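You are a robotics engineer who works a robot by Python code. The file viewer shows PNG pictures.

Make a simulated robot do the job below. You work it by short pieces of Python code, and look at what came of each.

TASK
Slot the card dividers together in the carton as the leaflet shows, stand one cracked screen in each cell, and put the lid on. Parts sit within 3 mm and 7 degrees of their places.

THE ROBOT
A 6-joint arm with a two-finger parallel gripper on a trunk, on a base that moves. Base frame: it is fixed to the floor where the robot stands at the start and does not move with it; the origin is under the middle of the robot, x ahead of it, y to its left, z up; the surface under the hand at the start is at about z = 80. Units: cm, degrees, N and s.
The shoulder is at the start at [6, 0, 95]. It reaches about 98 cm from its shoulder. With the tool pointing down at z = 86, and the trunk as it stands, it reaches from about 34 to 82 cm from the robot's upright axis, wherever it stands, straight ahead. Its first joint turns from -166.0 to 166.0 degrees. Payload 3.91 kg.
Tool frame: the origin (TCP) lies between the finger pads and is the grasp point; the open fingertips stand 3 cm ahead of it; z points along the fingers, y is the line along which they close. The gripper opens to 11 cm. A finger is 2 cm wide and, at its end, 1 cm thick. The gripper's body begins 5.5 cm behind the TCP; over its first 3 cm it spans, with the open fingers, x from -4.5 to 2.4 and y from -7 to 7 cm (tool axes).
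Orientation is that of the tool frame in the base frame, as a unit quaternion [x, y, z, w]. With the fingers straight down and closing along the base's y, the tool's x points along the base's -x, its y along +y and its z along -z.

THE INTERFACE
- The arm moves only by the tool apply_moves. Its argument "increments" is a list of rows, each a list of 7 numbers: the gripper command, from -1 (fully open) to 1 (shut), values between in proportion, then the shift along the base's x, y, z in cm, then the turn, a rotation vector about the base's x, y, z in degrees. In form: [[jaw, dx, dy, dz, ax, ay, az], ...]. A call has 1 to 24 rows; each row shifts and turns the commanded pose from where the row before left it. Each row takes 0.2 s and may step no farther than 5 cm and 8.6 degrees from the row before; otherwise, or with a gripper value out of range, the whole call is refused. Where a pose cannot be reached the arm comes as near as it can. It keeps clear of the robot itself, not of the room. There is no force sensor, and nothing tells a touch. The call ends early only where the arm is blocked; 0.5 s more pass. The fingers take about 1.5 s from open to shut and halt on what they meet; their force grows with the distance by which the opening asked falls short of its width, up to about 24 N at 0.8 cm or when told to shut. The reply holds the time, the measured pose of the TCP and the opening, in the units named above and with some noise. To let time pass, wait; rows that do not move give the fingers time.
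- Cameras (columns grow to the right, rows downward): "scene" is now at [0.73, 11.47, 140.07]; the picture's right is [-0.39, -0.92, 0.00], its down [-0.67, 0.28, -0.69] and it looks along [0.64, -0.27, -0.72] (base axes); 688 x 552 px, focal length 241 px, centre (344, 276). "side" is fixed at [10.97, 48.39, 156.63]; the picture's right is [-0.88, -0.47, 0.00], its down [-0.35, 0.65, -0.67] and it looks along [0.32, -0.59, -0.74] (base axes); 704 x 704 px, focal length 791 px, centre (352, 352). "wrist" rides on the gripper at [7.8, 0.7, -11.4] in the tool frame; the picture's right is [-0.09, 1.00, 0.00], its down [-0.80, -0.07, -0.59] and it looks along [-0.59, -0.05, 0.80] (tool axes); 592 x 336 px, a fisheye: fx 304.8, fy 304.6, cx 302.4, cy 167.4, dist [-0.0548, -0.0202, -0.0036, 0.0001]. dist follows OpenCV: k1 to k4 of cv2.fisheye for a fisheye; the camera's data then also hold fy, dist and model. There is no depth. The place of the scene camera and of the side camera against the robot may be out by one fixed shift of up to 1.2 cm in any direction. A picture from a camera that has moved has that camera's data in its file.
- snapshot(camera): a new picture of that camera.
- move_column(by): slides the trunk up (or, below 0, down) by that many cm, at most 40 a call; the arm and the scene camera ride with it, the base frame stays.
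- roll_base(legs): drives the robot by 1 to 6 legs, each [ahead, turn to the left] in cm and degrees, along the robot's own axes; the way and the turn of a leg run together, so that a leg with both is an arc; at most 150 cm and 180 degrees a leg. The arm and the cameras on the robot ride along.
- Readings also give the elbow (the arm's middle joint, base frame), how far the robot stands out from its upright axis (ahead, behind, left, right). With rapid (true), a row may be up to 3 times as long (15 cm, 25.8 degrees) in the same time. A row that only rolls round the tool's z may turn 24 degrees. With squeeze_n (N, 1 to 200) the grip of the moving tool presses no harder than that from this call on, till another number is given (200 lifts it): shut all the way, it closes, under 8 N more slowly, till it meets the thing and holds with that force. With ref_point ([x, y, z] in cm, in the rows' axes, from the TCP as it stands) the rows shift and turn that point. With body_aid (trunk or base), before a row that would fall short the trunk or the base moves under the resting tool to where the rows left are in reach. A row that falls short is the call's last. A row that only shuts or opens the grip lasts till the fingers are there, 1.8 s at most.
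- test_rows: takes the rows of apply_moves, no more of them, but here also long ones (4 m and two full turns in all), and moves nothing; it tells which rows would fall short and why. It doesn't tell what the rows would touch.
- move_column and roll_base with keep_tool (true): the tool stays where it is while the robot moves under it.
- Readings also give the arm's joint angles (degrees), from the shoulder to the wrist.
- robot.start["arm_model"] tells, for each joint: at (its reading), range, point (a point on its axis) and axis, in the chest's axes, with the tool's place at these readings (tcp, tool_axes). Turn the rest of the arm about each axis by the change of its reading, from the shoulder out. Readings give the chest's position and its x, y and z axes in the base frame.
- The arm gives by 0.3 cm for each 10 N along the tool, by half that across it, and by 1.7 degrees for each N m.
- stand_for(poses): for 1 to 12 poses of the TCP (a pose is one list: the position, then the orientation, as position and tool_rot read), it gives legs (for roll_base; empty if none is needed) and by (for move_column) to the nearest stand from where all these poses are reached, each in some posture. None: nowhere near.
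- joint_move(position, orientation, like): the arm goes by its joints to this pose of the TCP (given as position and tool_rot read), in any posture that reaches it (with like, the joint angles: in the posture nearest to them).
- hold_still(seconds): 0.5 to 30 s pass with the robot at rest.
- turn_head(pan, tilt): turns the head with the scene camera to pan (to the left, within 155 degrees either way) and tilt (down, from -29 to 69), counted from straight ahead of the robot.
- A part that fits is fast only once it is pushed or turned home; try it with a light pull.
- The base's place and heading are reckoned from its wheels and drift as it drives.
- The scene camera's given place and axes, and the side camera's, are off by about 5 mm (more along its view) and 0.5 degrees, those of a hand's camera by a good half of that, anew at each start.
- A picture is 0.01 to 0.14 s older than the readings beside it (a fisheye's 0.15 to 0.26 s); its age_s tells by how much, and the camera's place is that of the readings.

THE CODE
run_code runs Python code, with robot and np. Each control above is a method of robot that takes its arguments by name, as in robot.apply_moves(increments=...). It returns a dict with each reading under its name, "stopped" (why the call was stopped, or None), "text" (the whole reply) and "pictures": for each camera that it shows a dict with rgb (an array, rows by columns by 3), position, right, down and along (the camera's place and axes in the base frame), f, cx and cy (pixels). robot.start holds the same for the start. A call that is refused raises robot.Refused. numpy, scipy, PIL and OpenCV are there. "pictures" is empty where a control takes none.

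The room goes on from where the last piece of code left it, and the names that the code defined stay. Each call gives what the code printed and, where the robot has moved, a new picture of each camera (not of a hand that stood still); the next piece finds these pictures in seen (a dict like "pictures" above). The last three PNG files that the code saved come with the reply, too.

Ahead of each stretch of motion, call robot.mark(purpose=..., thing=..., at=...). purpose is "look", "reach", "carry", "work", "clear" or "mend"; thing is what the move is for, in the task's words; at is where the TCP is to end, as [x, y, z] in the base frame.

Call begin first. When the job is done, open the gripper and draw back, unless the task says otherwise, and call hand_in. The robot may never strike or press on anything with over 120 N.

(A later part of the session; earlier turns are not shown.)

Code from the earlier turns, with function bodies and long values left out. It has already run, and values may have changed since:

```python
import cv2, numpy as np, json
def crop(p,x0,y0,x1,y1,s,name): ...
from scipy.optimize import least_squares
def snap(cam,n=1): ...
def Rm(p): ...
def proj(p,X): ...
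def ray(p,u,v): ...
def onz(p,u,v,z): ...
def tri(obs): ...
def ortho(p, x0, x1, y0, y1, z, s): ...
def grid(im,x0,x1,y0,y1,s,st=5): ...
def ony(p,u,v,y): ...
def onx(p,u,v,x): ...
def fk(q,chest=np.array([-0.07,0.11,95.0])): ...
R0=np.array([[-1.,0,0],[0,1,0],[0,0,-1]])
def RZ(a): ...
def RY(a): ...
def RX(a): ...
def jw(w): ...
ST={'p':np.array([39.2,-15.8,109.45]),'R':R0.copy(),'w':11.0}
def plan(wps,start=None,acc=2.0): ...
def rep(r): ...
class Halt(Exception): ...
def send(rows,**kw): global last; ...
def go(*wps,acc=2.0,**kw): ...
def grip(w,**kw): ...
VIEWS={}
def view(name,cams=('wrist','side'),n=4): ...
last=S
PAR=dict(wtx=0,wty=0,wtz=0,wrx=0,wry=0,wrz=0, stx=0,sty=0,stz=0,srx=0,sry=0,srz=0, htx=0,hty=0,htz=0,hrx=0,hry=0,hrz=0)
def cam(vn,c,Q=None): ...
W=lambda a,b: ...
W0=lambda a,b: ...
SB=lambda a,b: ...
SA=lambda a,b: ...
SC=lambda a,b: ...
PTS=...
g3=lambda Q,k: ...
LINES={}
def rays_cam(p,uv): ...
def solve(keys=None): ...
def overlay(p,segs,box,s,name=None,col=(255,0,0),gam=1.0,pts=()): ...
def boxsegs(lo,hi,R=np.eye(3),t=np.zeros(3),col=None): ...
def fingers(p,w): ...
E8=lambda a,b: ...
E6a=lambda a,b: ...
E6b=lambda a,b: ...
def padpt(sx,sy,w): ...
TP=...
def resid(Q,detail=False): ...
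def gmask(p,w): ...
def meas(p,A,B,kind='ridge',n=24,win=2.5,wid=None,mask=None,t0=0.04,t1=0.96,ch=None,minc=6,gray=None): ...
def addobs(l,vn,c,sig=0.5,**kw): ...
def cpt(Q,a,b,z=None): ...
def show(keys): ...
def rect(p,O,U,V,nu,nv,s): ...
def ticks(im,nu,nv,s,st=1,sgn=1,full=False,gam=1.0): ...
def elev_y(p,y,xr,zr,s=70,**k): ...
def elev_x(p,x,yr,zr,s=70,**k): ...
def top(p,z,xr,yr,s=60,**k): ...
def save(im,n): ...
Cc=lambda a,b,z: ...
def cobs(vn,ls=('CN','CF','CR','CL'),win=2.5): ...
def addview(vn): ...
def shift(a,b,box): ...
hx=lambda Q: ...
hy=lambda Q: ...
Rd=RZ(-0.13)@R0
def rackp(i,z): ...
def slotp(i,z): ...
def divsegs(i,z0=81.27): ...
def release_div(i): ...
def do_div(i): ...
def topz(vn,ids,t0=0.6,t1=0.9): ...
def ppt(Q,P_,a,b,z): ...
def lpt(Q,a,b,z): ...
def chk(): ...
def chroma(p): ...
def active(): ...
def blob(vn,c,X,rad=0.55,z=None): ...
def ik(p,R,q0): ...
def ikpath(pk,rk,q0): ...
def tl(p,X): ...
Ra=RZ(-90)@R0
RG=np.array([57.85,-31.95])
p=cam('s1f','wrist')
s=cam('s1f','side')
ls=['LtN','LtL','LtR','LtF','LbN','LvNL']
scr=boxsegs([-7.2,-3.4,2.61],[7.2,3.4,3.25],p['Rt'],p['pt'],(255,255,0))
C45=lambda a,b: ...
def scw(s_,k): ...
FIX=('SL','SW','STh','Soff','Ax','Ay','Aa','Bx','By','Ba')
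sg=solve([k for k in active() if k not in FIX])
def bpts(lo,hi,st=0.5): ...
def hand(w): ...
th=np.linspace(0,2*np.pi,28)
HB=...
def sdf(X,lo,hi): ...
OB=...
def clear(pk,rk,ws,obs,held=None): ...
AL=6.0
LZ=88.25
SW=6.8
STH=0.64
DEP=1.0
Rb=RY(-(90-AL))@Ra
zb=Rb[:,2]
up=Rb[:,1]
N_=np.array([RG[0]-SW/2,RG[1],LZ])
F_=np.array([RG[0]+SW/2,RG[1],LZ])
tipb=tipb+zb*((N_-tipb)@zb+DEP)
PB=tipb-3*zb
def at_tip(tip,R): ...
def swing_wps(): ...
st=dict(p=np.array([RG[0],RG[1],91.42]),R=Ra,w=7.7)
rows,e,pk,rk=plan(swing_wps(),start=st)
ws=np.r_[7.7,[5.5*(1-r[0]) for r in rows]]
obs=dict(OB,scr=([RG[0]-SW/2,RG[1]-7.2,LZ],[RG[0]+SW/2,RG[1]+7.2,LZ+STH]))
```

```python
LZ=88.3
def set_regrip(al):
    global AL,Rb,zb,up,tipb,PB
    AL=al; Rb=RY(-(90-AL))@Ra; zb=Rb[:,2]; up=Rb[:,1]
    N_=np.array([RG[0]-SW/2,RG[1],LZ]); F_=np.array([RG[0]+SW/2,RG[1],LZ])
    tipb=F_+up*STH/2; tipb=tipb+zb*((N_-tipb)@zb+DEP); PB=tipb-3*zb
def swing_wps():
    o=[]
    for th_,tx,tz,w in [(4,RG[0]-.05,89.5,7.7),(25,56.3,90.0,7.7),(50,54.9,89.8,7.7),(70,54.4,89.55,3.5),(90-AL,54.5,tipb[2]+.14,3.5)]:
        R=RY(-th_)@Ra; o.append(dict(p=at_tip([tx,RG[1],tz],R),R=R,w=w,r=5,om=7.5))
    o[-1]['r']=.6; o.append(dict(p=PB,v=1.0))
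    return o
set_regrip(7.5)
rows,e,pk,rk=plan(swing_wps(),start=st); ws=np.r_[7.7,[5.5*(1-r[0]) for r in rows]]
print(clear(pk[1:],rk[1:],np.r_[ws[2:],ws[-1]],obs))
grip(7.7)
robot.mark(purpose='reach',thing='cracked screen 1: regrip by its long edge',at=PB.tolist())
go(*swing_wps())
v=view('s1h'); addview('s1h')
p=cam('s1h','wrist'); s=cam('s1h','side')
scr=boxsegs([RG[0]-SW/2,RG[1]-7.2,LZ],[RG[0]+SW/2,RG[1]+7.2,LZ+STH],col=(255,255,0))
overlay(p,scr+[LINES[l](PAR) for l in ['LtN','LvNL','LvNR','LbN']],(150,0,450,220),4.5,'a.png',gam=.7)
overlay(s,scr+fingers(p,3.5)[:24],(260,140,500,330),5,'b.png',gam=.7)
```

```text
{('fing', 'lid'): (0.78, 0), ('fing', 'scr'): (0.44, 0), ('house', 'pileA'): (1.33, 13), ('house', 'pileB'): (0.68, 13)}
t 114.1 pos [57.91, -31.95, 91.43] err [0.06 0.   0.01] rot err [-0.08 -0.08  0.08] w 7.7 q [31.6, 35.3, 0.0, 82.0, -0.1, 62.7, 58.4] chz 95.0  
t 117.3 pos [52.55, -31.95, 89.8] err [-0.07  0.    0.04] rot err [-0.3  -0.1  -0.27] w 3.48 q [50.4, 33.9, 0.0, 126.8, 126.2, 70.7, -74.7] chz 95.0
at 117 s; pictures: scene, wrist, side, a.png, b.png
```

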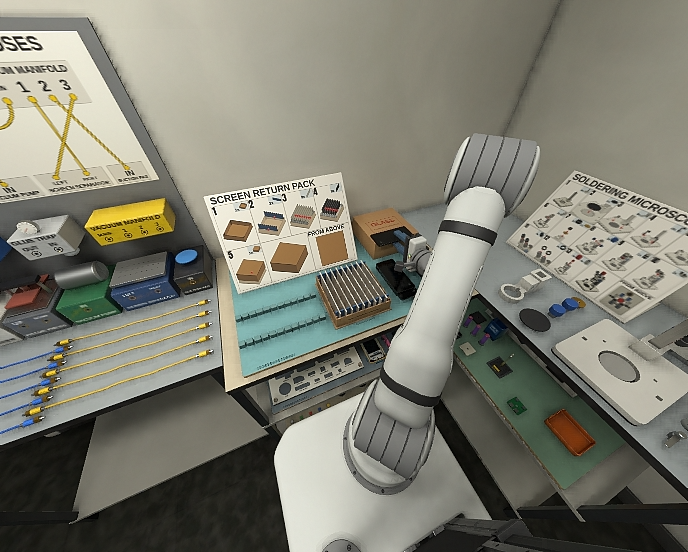

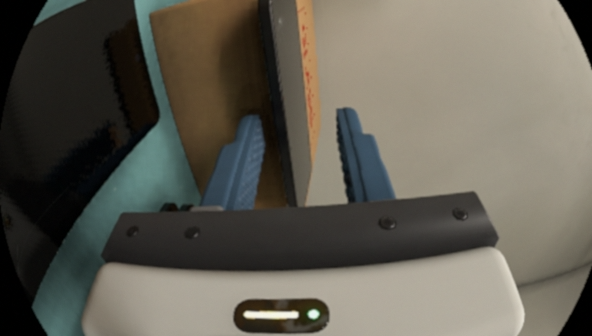

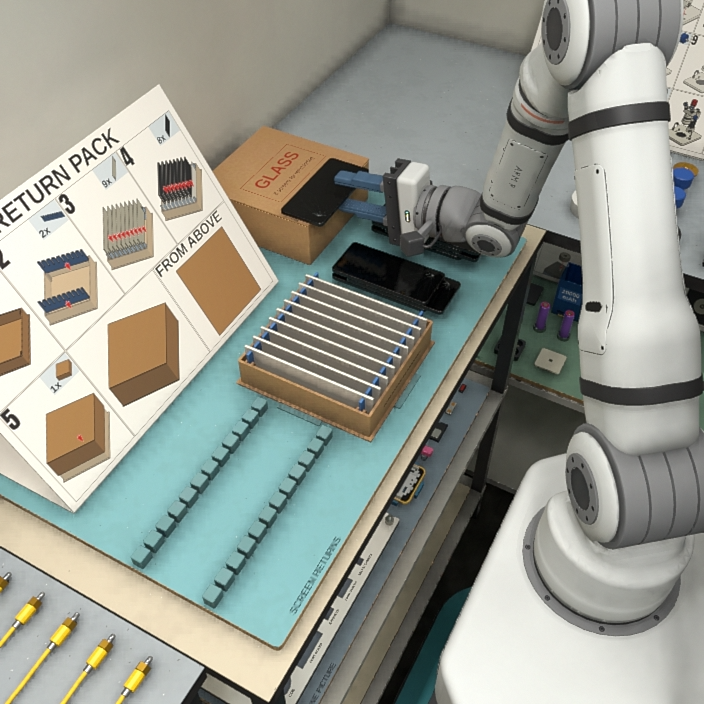

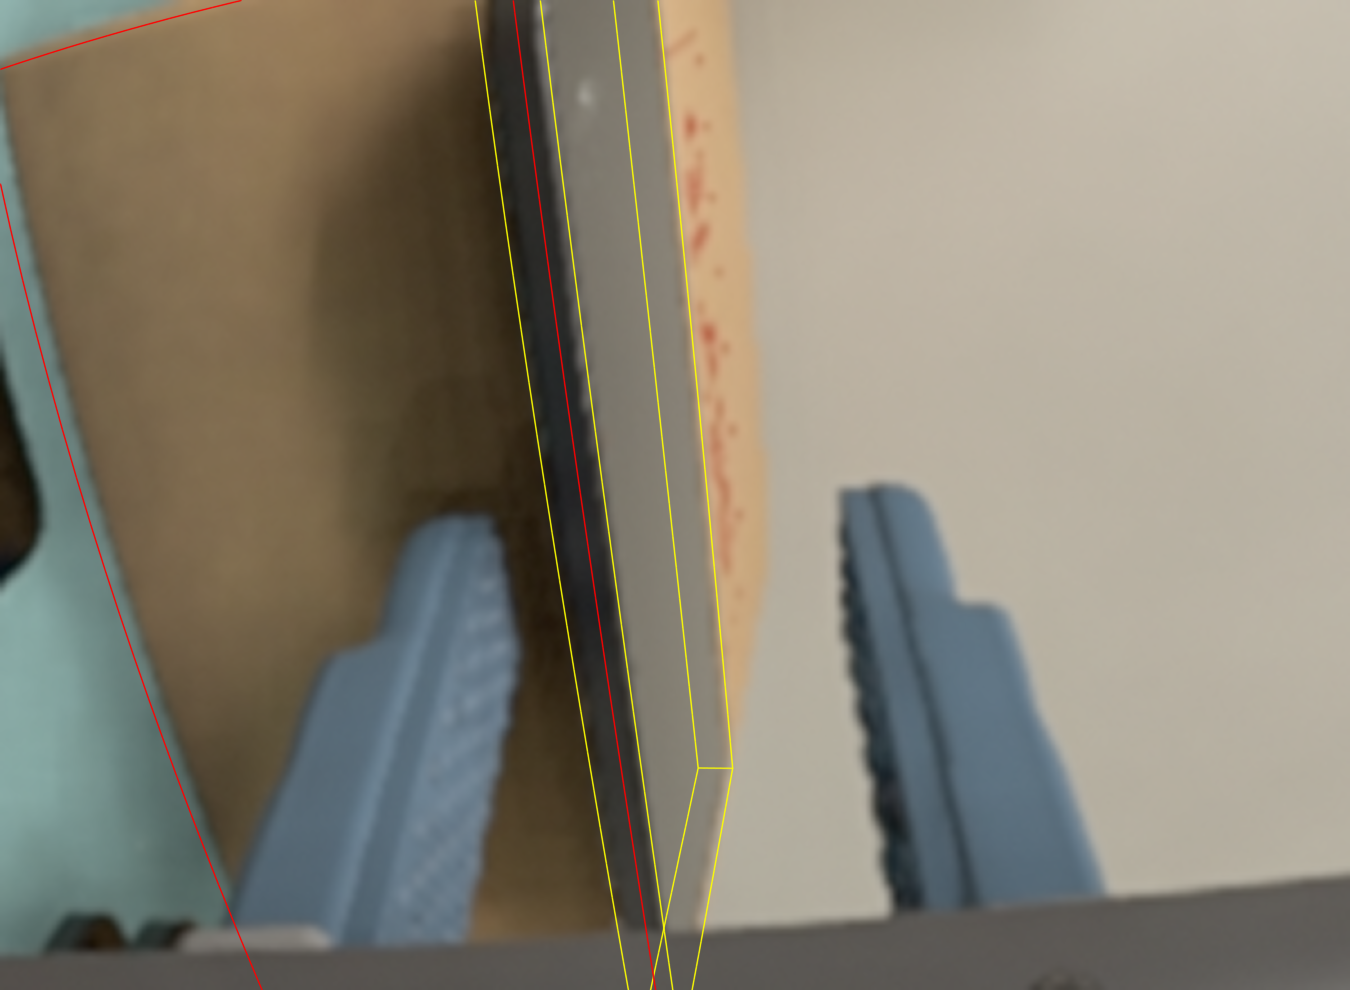

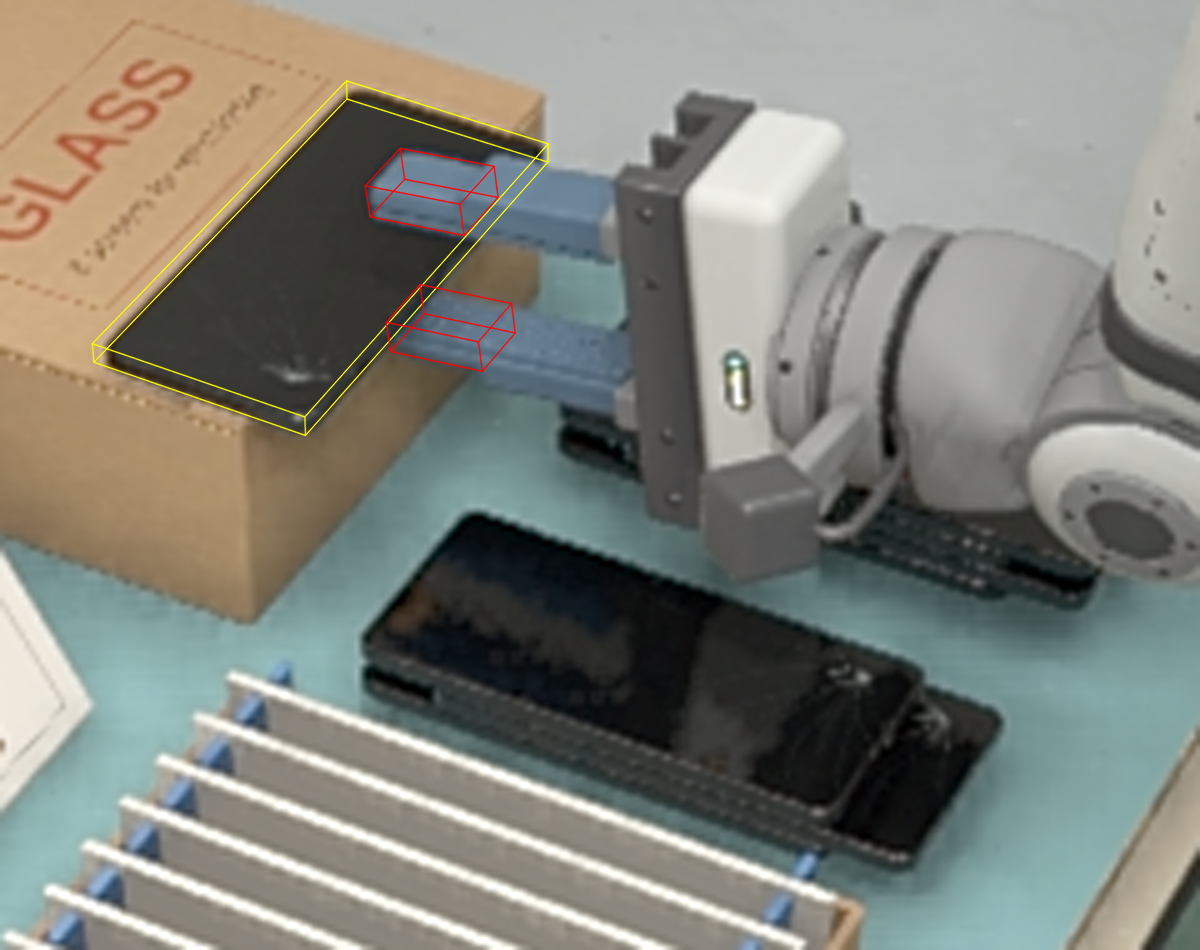

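```python
grip(0,squeeze_n=16)
v=view('s1i'); addview('s1i')
assert 0.45<last['width']<0.8
def cell(j,z,dy=0,dx=0): return Cc(dx,6.3-1.8*(j-1)+dy,z)
HELD=bpts([-7.2,-.32,3-DEP],[7.2,.32,3-DEP+SW])
def carry_wps(j): return [dict(p=PB+[-0.4,0,3.2],v=2.5,r=2.2),dict(p=cell(j,99.0),R=Rd,r=1.6),dict(p=cell(j,96.0),v=1.5)]
rows,e,pk,rk=plan(carry_wps(1)); print(len(rows),clear(pk[1:],rk[1:],[.6]*len(pk),OB,HELD)); print(robot.test_rows(increments=rows[:24])['text'])
robot.mark(purpose='carry',thing='cracked screen 1',at=cell(1,90.1).tolist())
go(*carry_wps(1))
v=view('s1j'); addview('s1j')
p=cam('s1j','wrist'); s=cam('s1j','side')
scr=boxsegs([-7.2,-.32,3-DEP],[7.2,.32,3-DEP+SW],p['Rt'],p['pt'],(255,255,0))
overlay(p,scr,(170,0,470,220),4.5,'a.png',gam=.7)
save(elev_y(s,p['pt'][1]+.32,(33.5,54),(84,96),66,gam=.7,st=.5),'b.png')
```

```text
t 119.1 pos [52.5, -31.93, 89.78] err [-0.12  0.02  0.02] rot err [-0.19  0.01 -0.27] w 0.58 q [50.4, 33.8, 0.0, 126.9, 126.2, 70.6, -74.6] chz 95.01  
19 {('fing', 'lid'): (1.26, 0), ('held', 'lid'): (1.17, 0), ('held', 'carton'): (0.53, 9)}
every row is in reach
t 123.3 pos [43.8, -3.3, 96.06] err [0.07 0.2  0.06] rot err [-0.11 -0.34  0.02] w 0.58 q [5.0, 2.4, 0.0, 123.0, -0.1, 54.3, -4.9] chz 95.01
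at 123 s; pictures: scene, wrist, side, a.png, b.png
```

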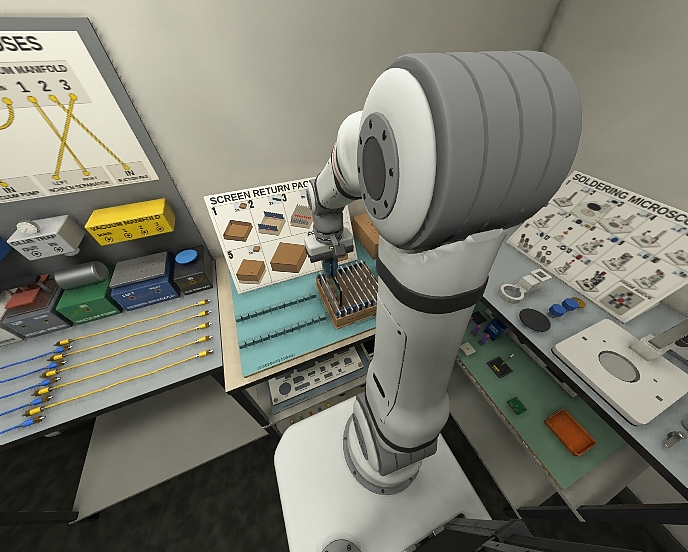

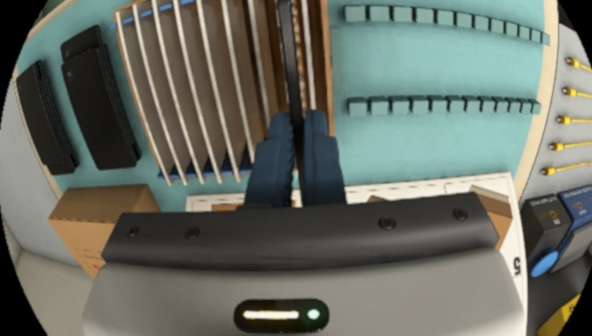

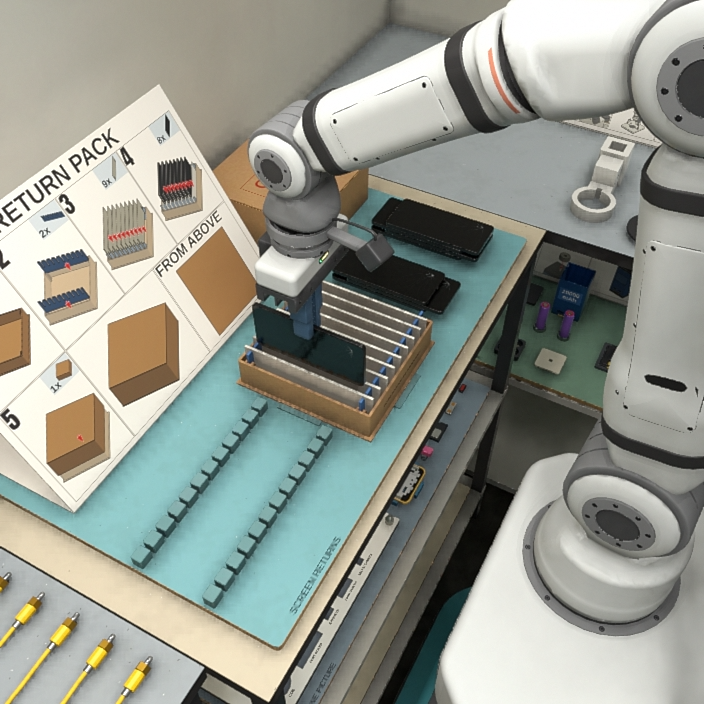

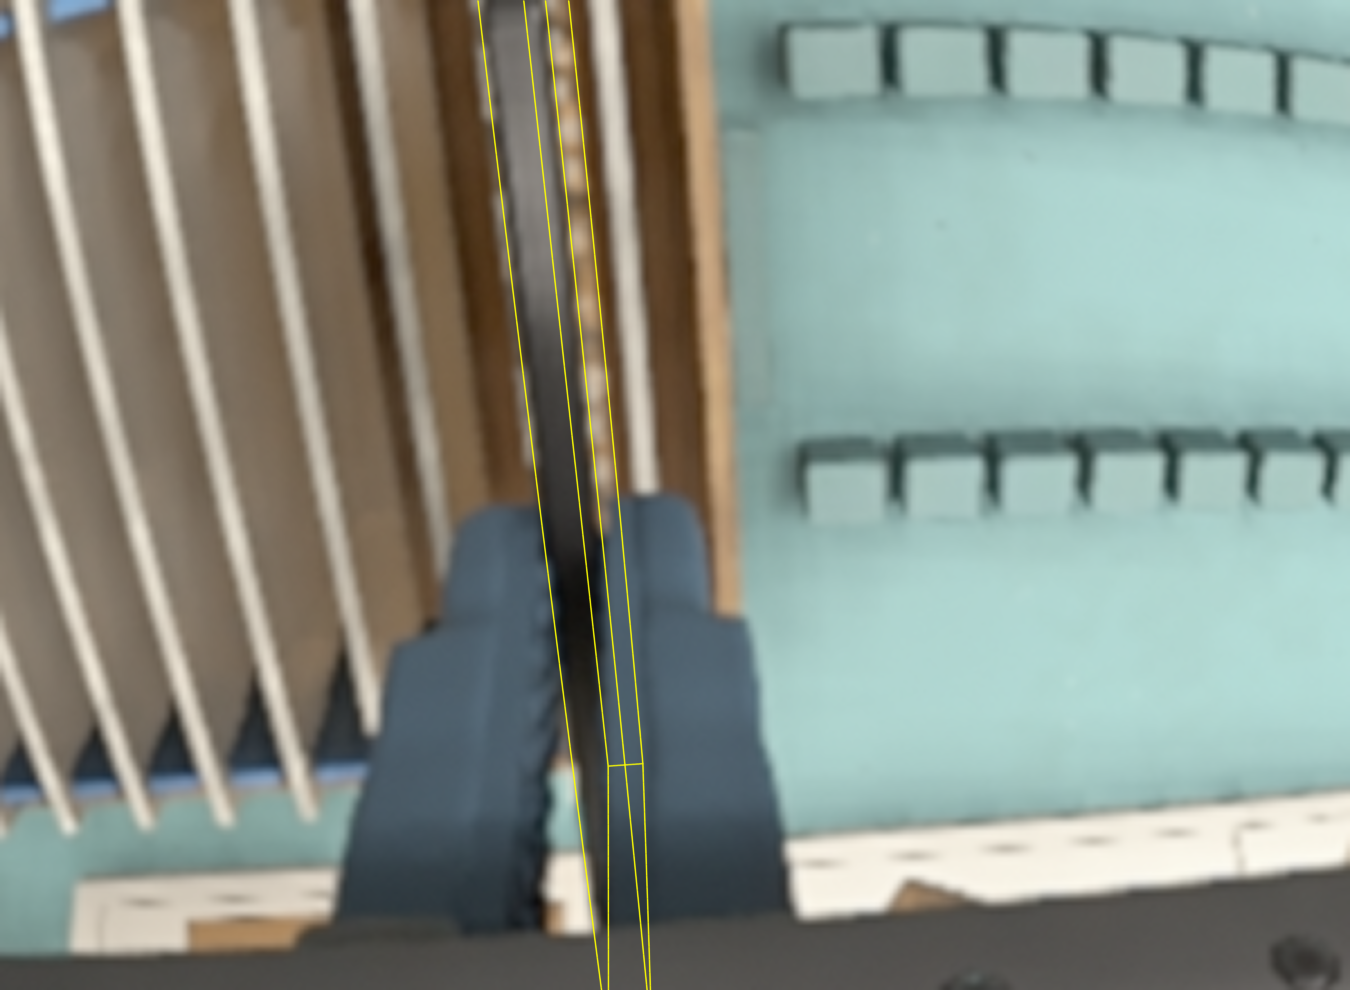

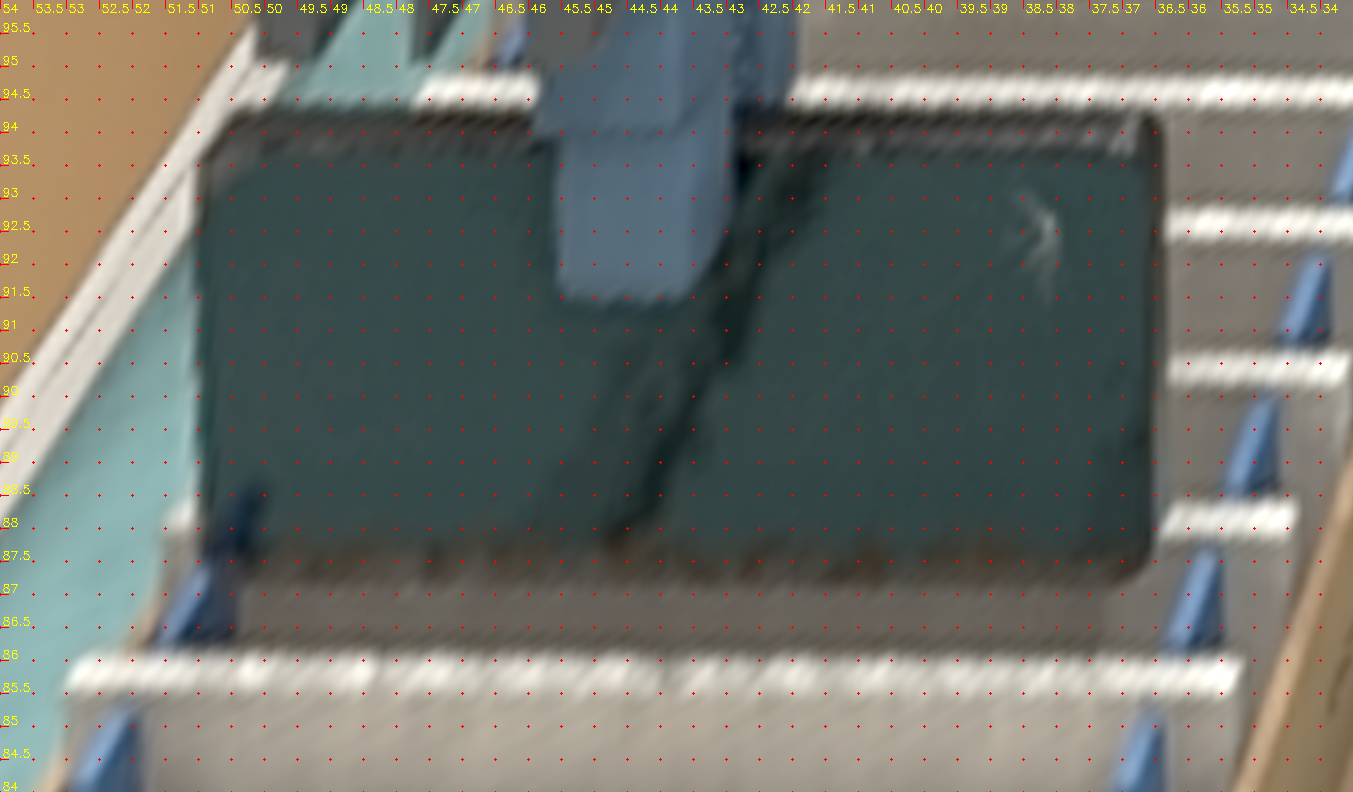

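```python
go(dict(p=cell(1,95.2,dx=-.07),v=0.7,r=.1),dict(p=cell(1,91.0,dx=-.07),v=1.5,r=.1),dict(p=cell(1,89.97,dx=-.07),v=0.6))
v=view('s1k'); addview('s1k')
s=cam('s1k','side'); p=cam('s1k','wrist')
save(elev_y(s,p['pt'][1]+.32,(33.5,54),(84,91),66,gam=.7,st=.5),'b.png')
overlay(p,[],(170,0,470,220),4.5,'a.png',gam=.7)
def truez(vn,ids=(1,2,3,4,5,6),lines=('CL',)):
    """offset of the real hand from the commanded one, from divider tops seen in the wrist picture"""
    p=cam(vn,'wrist'); mk=gmask(p,VIEWS[vn]['cmd']['w']+.7); O=[]
    for i in ids:
        A,B=Cc(-7,(i-5)*1.8+.02,86.6),Cc(7,(i-5)*1.8+.02,86.6)
        uv,_=meas(p,A,B,wid=[0,.3,0],win=3,mask=mk)
        if len(uv)>3: O.append((A,B,rays_cam(p,uv)@Rm(p)))
    def f(x): 
        c=p['position']+[0,x[0],x[1]]
        return np.concatenate([r@(n/np.linalg.norm(n))*305 for A,B,r in O for n in [np.cross(A-c,B-c)]])
    s_=least_squares(f,[0,0],loss='soft_l1'); return s_.x.round(2),len(O),round(float(np.std(s_.fun)),2)
print(truez('s1j',range(1,8)),truez('s1k',range(1,8)),truez('d9',range(1,8)))
```

```text
t 124.8 pos [43.61, -3.51, 89.91] err [-0.05 -0.01 -0.06] rot err [-0.   -0.34  0.02] w 0.59 q [5.3, 7.6, 0.0, 127.7, 0.0, 44.3, -5.2] chz 95.01  
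Traceback (most recent call last):
  File "code46", line 18, in <module>
    print(truez('s1j',range(1,8)),truez('s1k',range(1,8)),truez('d9',range(1,8)))
                                                          ~~~~~^^^^^^^^^^^^^^^^^
  File "code46", line 17, in truez
    s_=least_squares(f,[0,0],loss='soft_l1'); return s_.x.round(2),len(O),round(float(np.std(s_.fun)),2)
  File "code46", line 16, in f
    return np.concatenate([r@(n/np.linalg.norm(n))*305 for A,B,r in O for n in [np.cross(A-c,B-c)]])
           ~~~~~~~~~~~~~~^^^^^^^^^^^^^^^^^^^^^^^^^^^^^^^^^^^^^^^^^^^^^^^^^^^^^^^^^^^^^^^^^^^^^^^^^^^
ValueError: need at least one array to concatenate
at 125 s; pictures: scene, wrist, side, b.png, a.png
```

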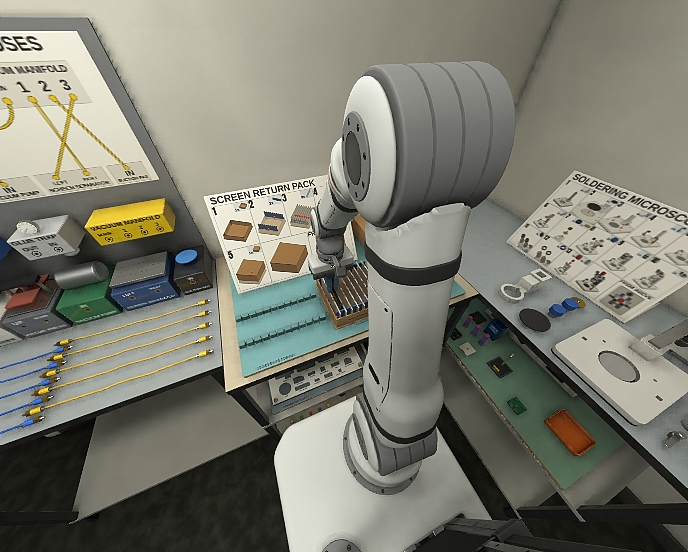

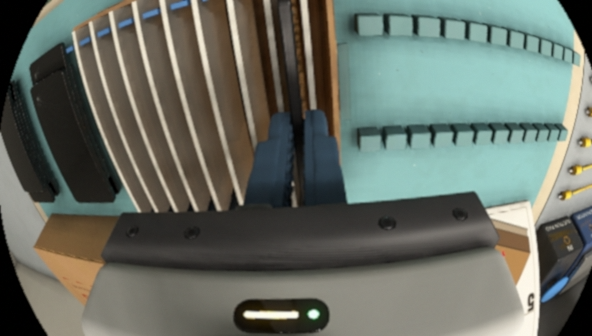

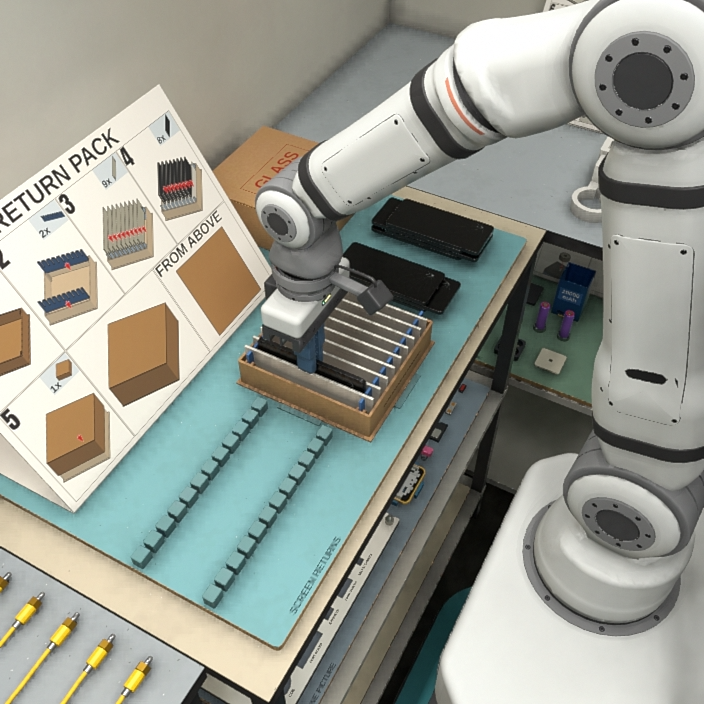

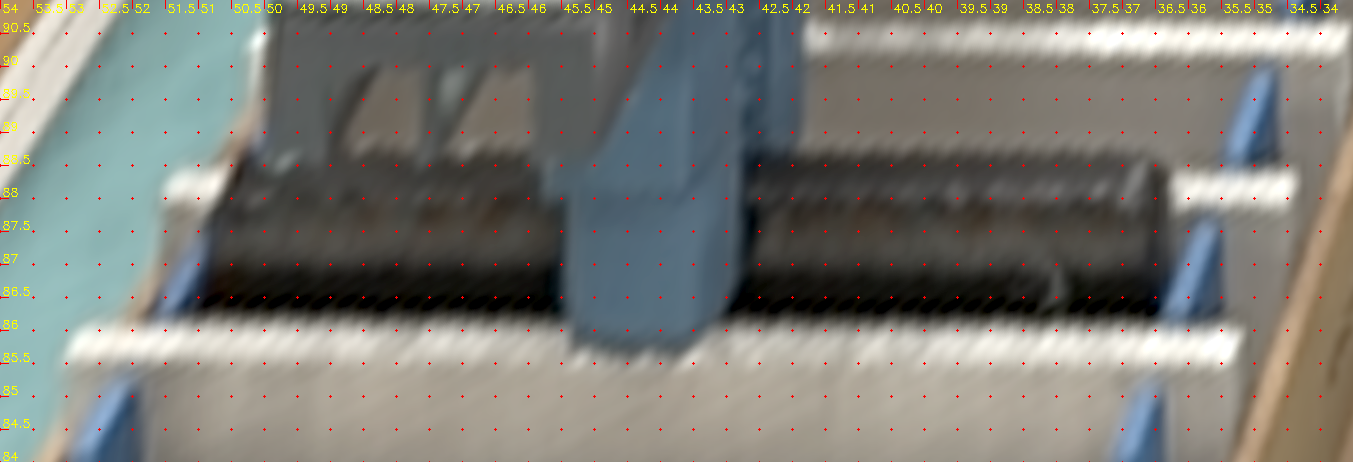

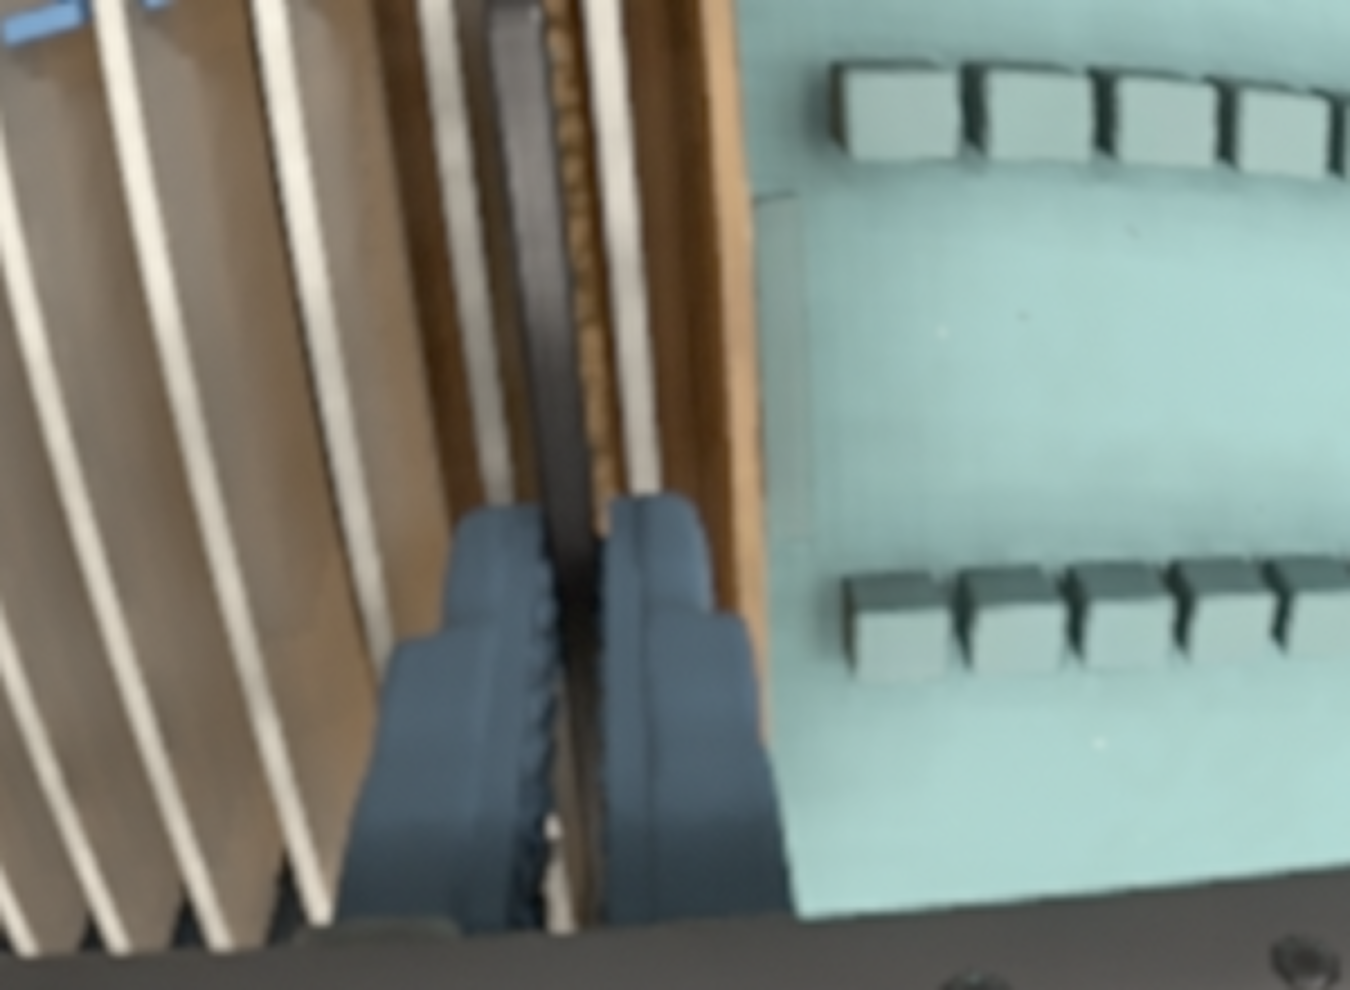

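```python
print(g3(PAR,'d9_t'),g3(PAR,'d9_r'))
print(truez('s1j',range(1,8)),truez('s1k',range(1,8)))
p=cam('s1k','wrist')
save(np.vstack([top(p,88.05,(36.5,43),(-8,1),130,gam=.7,st=.5)]),'a.png')
for k in ['s1j','s1k']:
    s=cam(k,'side'); p=cam(k,'wrist'); 
    b=blob(k,'side',[0,0,0]) if False else None
    X=[ony(s,u,v,p['pt'][1]-.32)[2] for u,v in meas(s,p['pt']+[-2.5,-.32,-2.0],p['pt']+[-6.3,-.32,-2.0],kind='0',win=3,n=10)[0]]
    print(k,np.mean(X),np.mean(X)-p['pt'][2])
a,b=VIEWS['s1j'],VIEWS['s1k']
for k in ['s1j','s1k']:
    s=cam(k,'side'); p=cam(k,'wrist')
    save(elev_x(s,p['pt'][0]-2.32,(p['pt'][1]-6,p['pt'][1]+6),(p['pt'][2]+4,p['pt'][2]+9),100,gam=.7,st=.5),k+'.png')
```

```text
[0.   0.   0.24] [0 0 0]
(array([0.14, 0.1 ]), 7, 0.22) (array([0.09, 0.21]), 7, 0.28)
s1j 93.64927018127767 -2.3507298187223284
s1k 87.85644680821527 -2.1135531917847317
at 125 s; pictures: a.png, s1j.png, s1k.png
```

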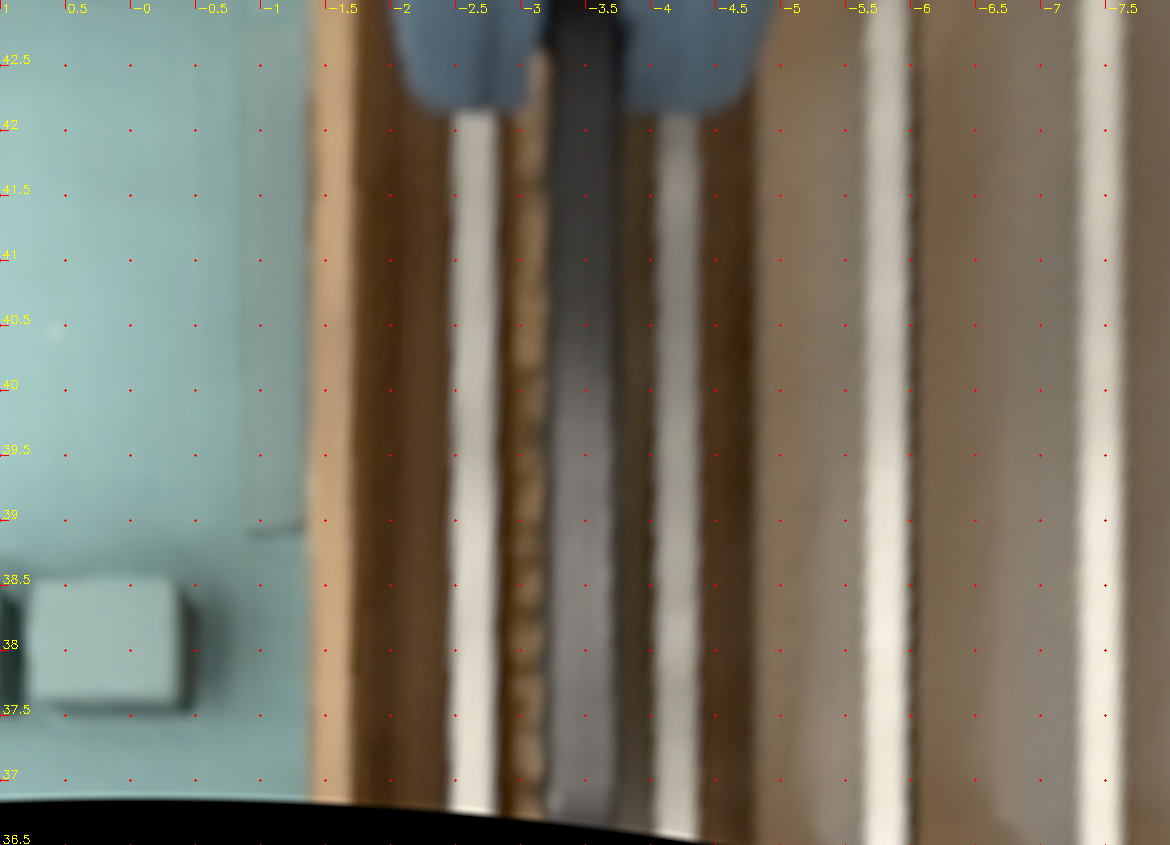

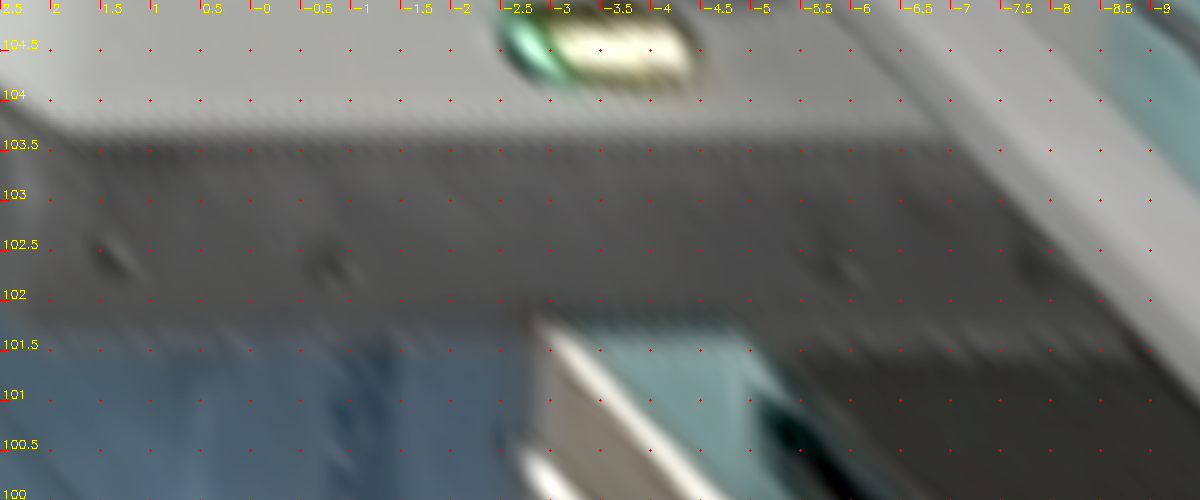

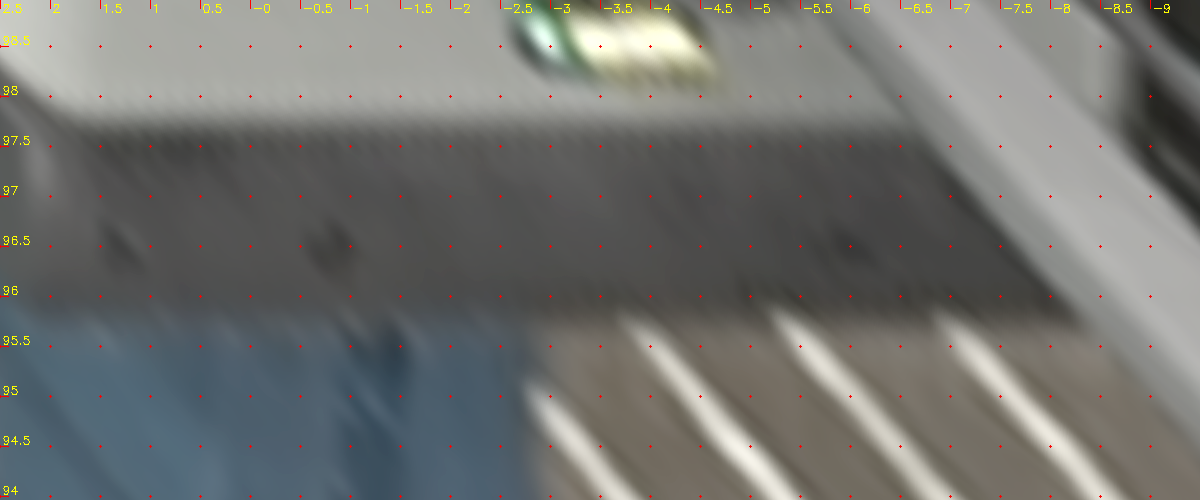

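```python
def release_scr(n):
    robot.mark(purpose='clear',thing='cracked screen %d'%n,at=(ST['p']+[0,0,2]).tolist())
    grip(0.93)
def pickp(n,y=None):
    k=(n-1)%4
    return np.array([42.25 if k%2==0 else 44.42,(-25.95 if n<=4 else -37.9) if y is None else y,86.85-0.635*k])
def reach_scr(n,P_,stop=0):
    robot.mark(purpose='reach',thing='cracked screen %d'%n,at=P_.tolist())
    p0=ST['p']; Rc=ST['R']
    go(dict(p=p0+Rc[:,2]*-1.4,v=1.2,r=.2),dict(p=[p0[0],p0[1],93.4],v=2.5,r=1.4),dict(p=[P_[0],P_[1],93.0],R=Rd,w=7.8,r=2.0),dict(p=P_+[0,0,1.3],v=2.2,r=.1),*([] if stop else [dict(p=P_,v=0.9)]))
release_scr(1)
P_=pickp(2); reach_scr(2,P_)
v=view('s2a'); addview('s2a')
save(top(cam('s2a','wrist'),83.6,(34,53),(-36,-16),45,gam=.55),'a.png')
grip(0,squeeze_n=16)
robot.mark(purpose='carry',thing='cracked screen 2: to the lid edge for a regrip',at=[57.85,-31.6,91.5])
go(dict(p=P_+[0,0,2.0],v=1.2))
v=view('s2b'); addview('s2b')
save(np.vstack([elev_y(cam(k,'side'),-25.95+3.42,(34,53),(81,87.5),70,gam=.5,st=.5) for k in ('s2a','s2b')]),'b.png')
save(top(cam('s2b','side'),88.05,(34,54),(-12,2),55,gam=.7),'c.png')
```

```text
t 125.6 pos [43.73, -3.55, 89.99] err [ 0.07 -0.05  0.02] rot err [0.   0.11 0.02] w 0.93 q [5.4, 7.9, 0.0, 127.5, 0.2, 44.7, -5.4] chz 95.0  
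t 128.4 pos [44.3, -25.8, 86.08] err [-0.12  0.15 -0.13] rot err [-0.   -0.11  0.02] w 7.86 q [34.0, 21.3, 0.0, 115.1, 0.1, 43.5, -34.0] chz 95.01  
t 129.6 pos [44.3, -25.83, 86.04] err [-0.12  0.12 -0.17] rot err [-0.   -0.11  0.02] w 6.7 q [34.0, 21.4, 0.0, 115.1, 0.1, 43.5, -34.0] chz 95.0  
t 130.6 pos [44.49, -25.85, 88.19] err [ 0.07  0.1  -0.02] rot err [-0.   -0.11  0.02] w 6.7 q [34.0, 19.5, 0.0, 114.1, 0.1, 46.4, -33.9] chz 95.0
at 131 s; pictures: scene, wrist, side, a.png, b.png, c.png
```

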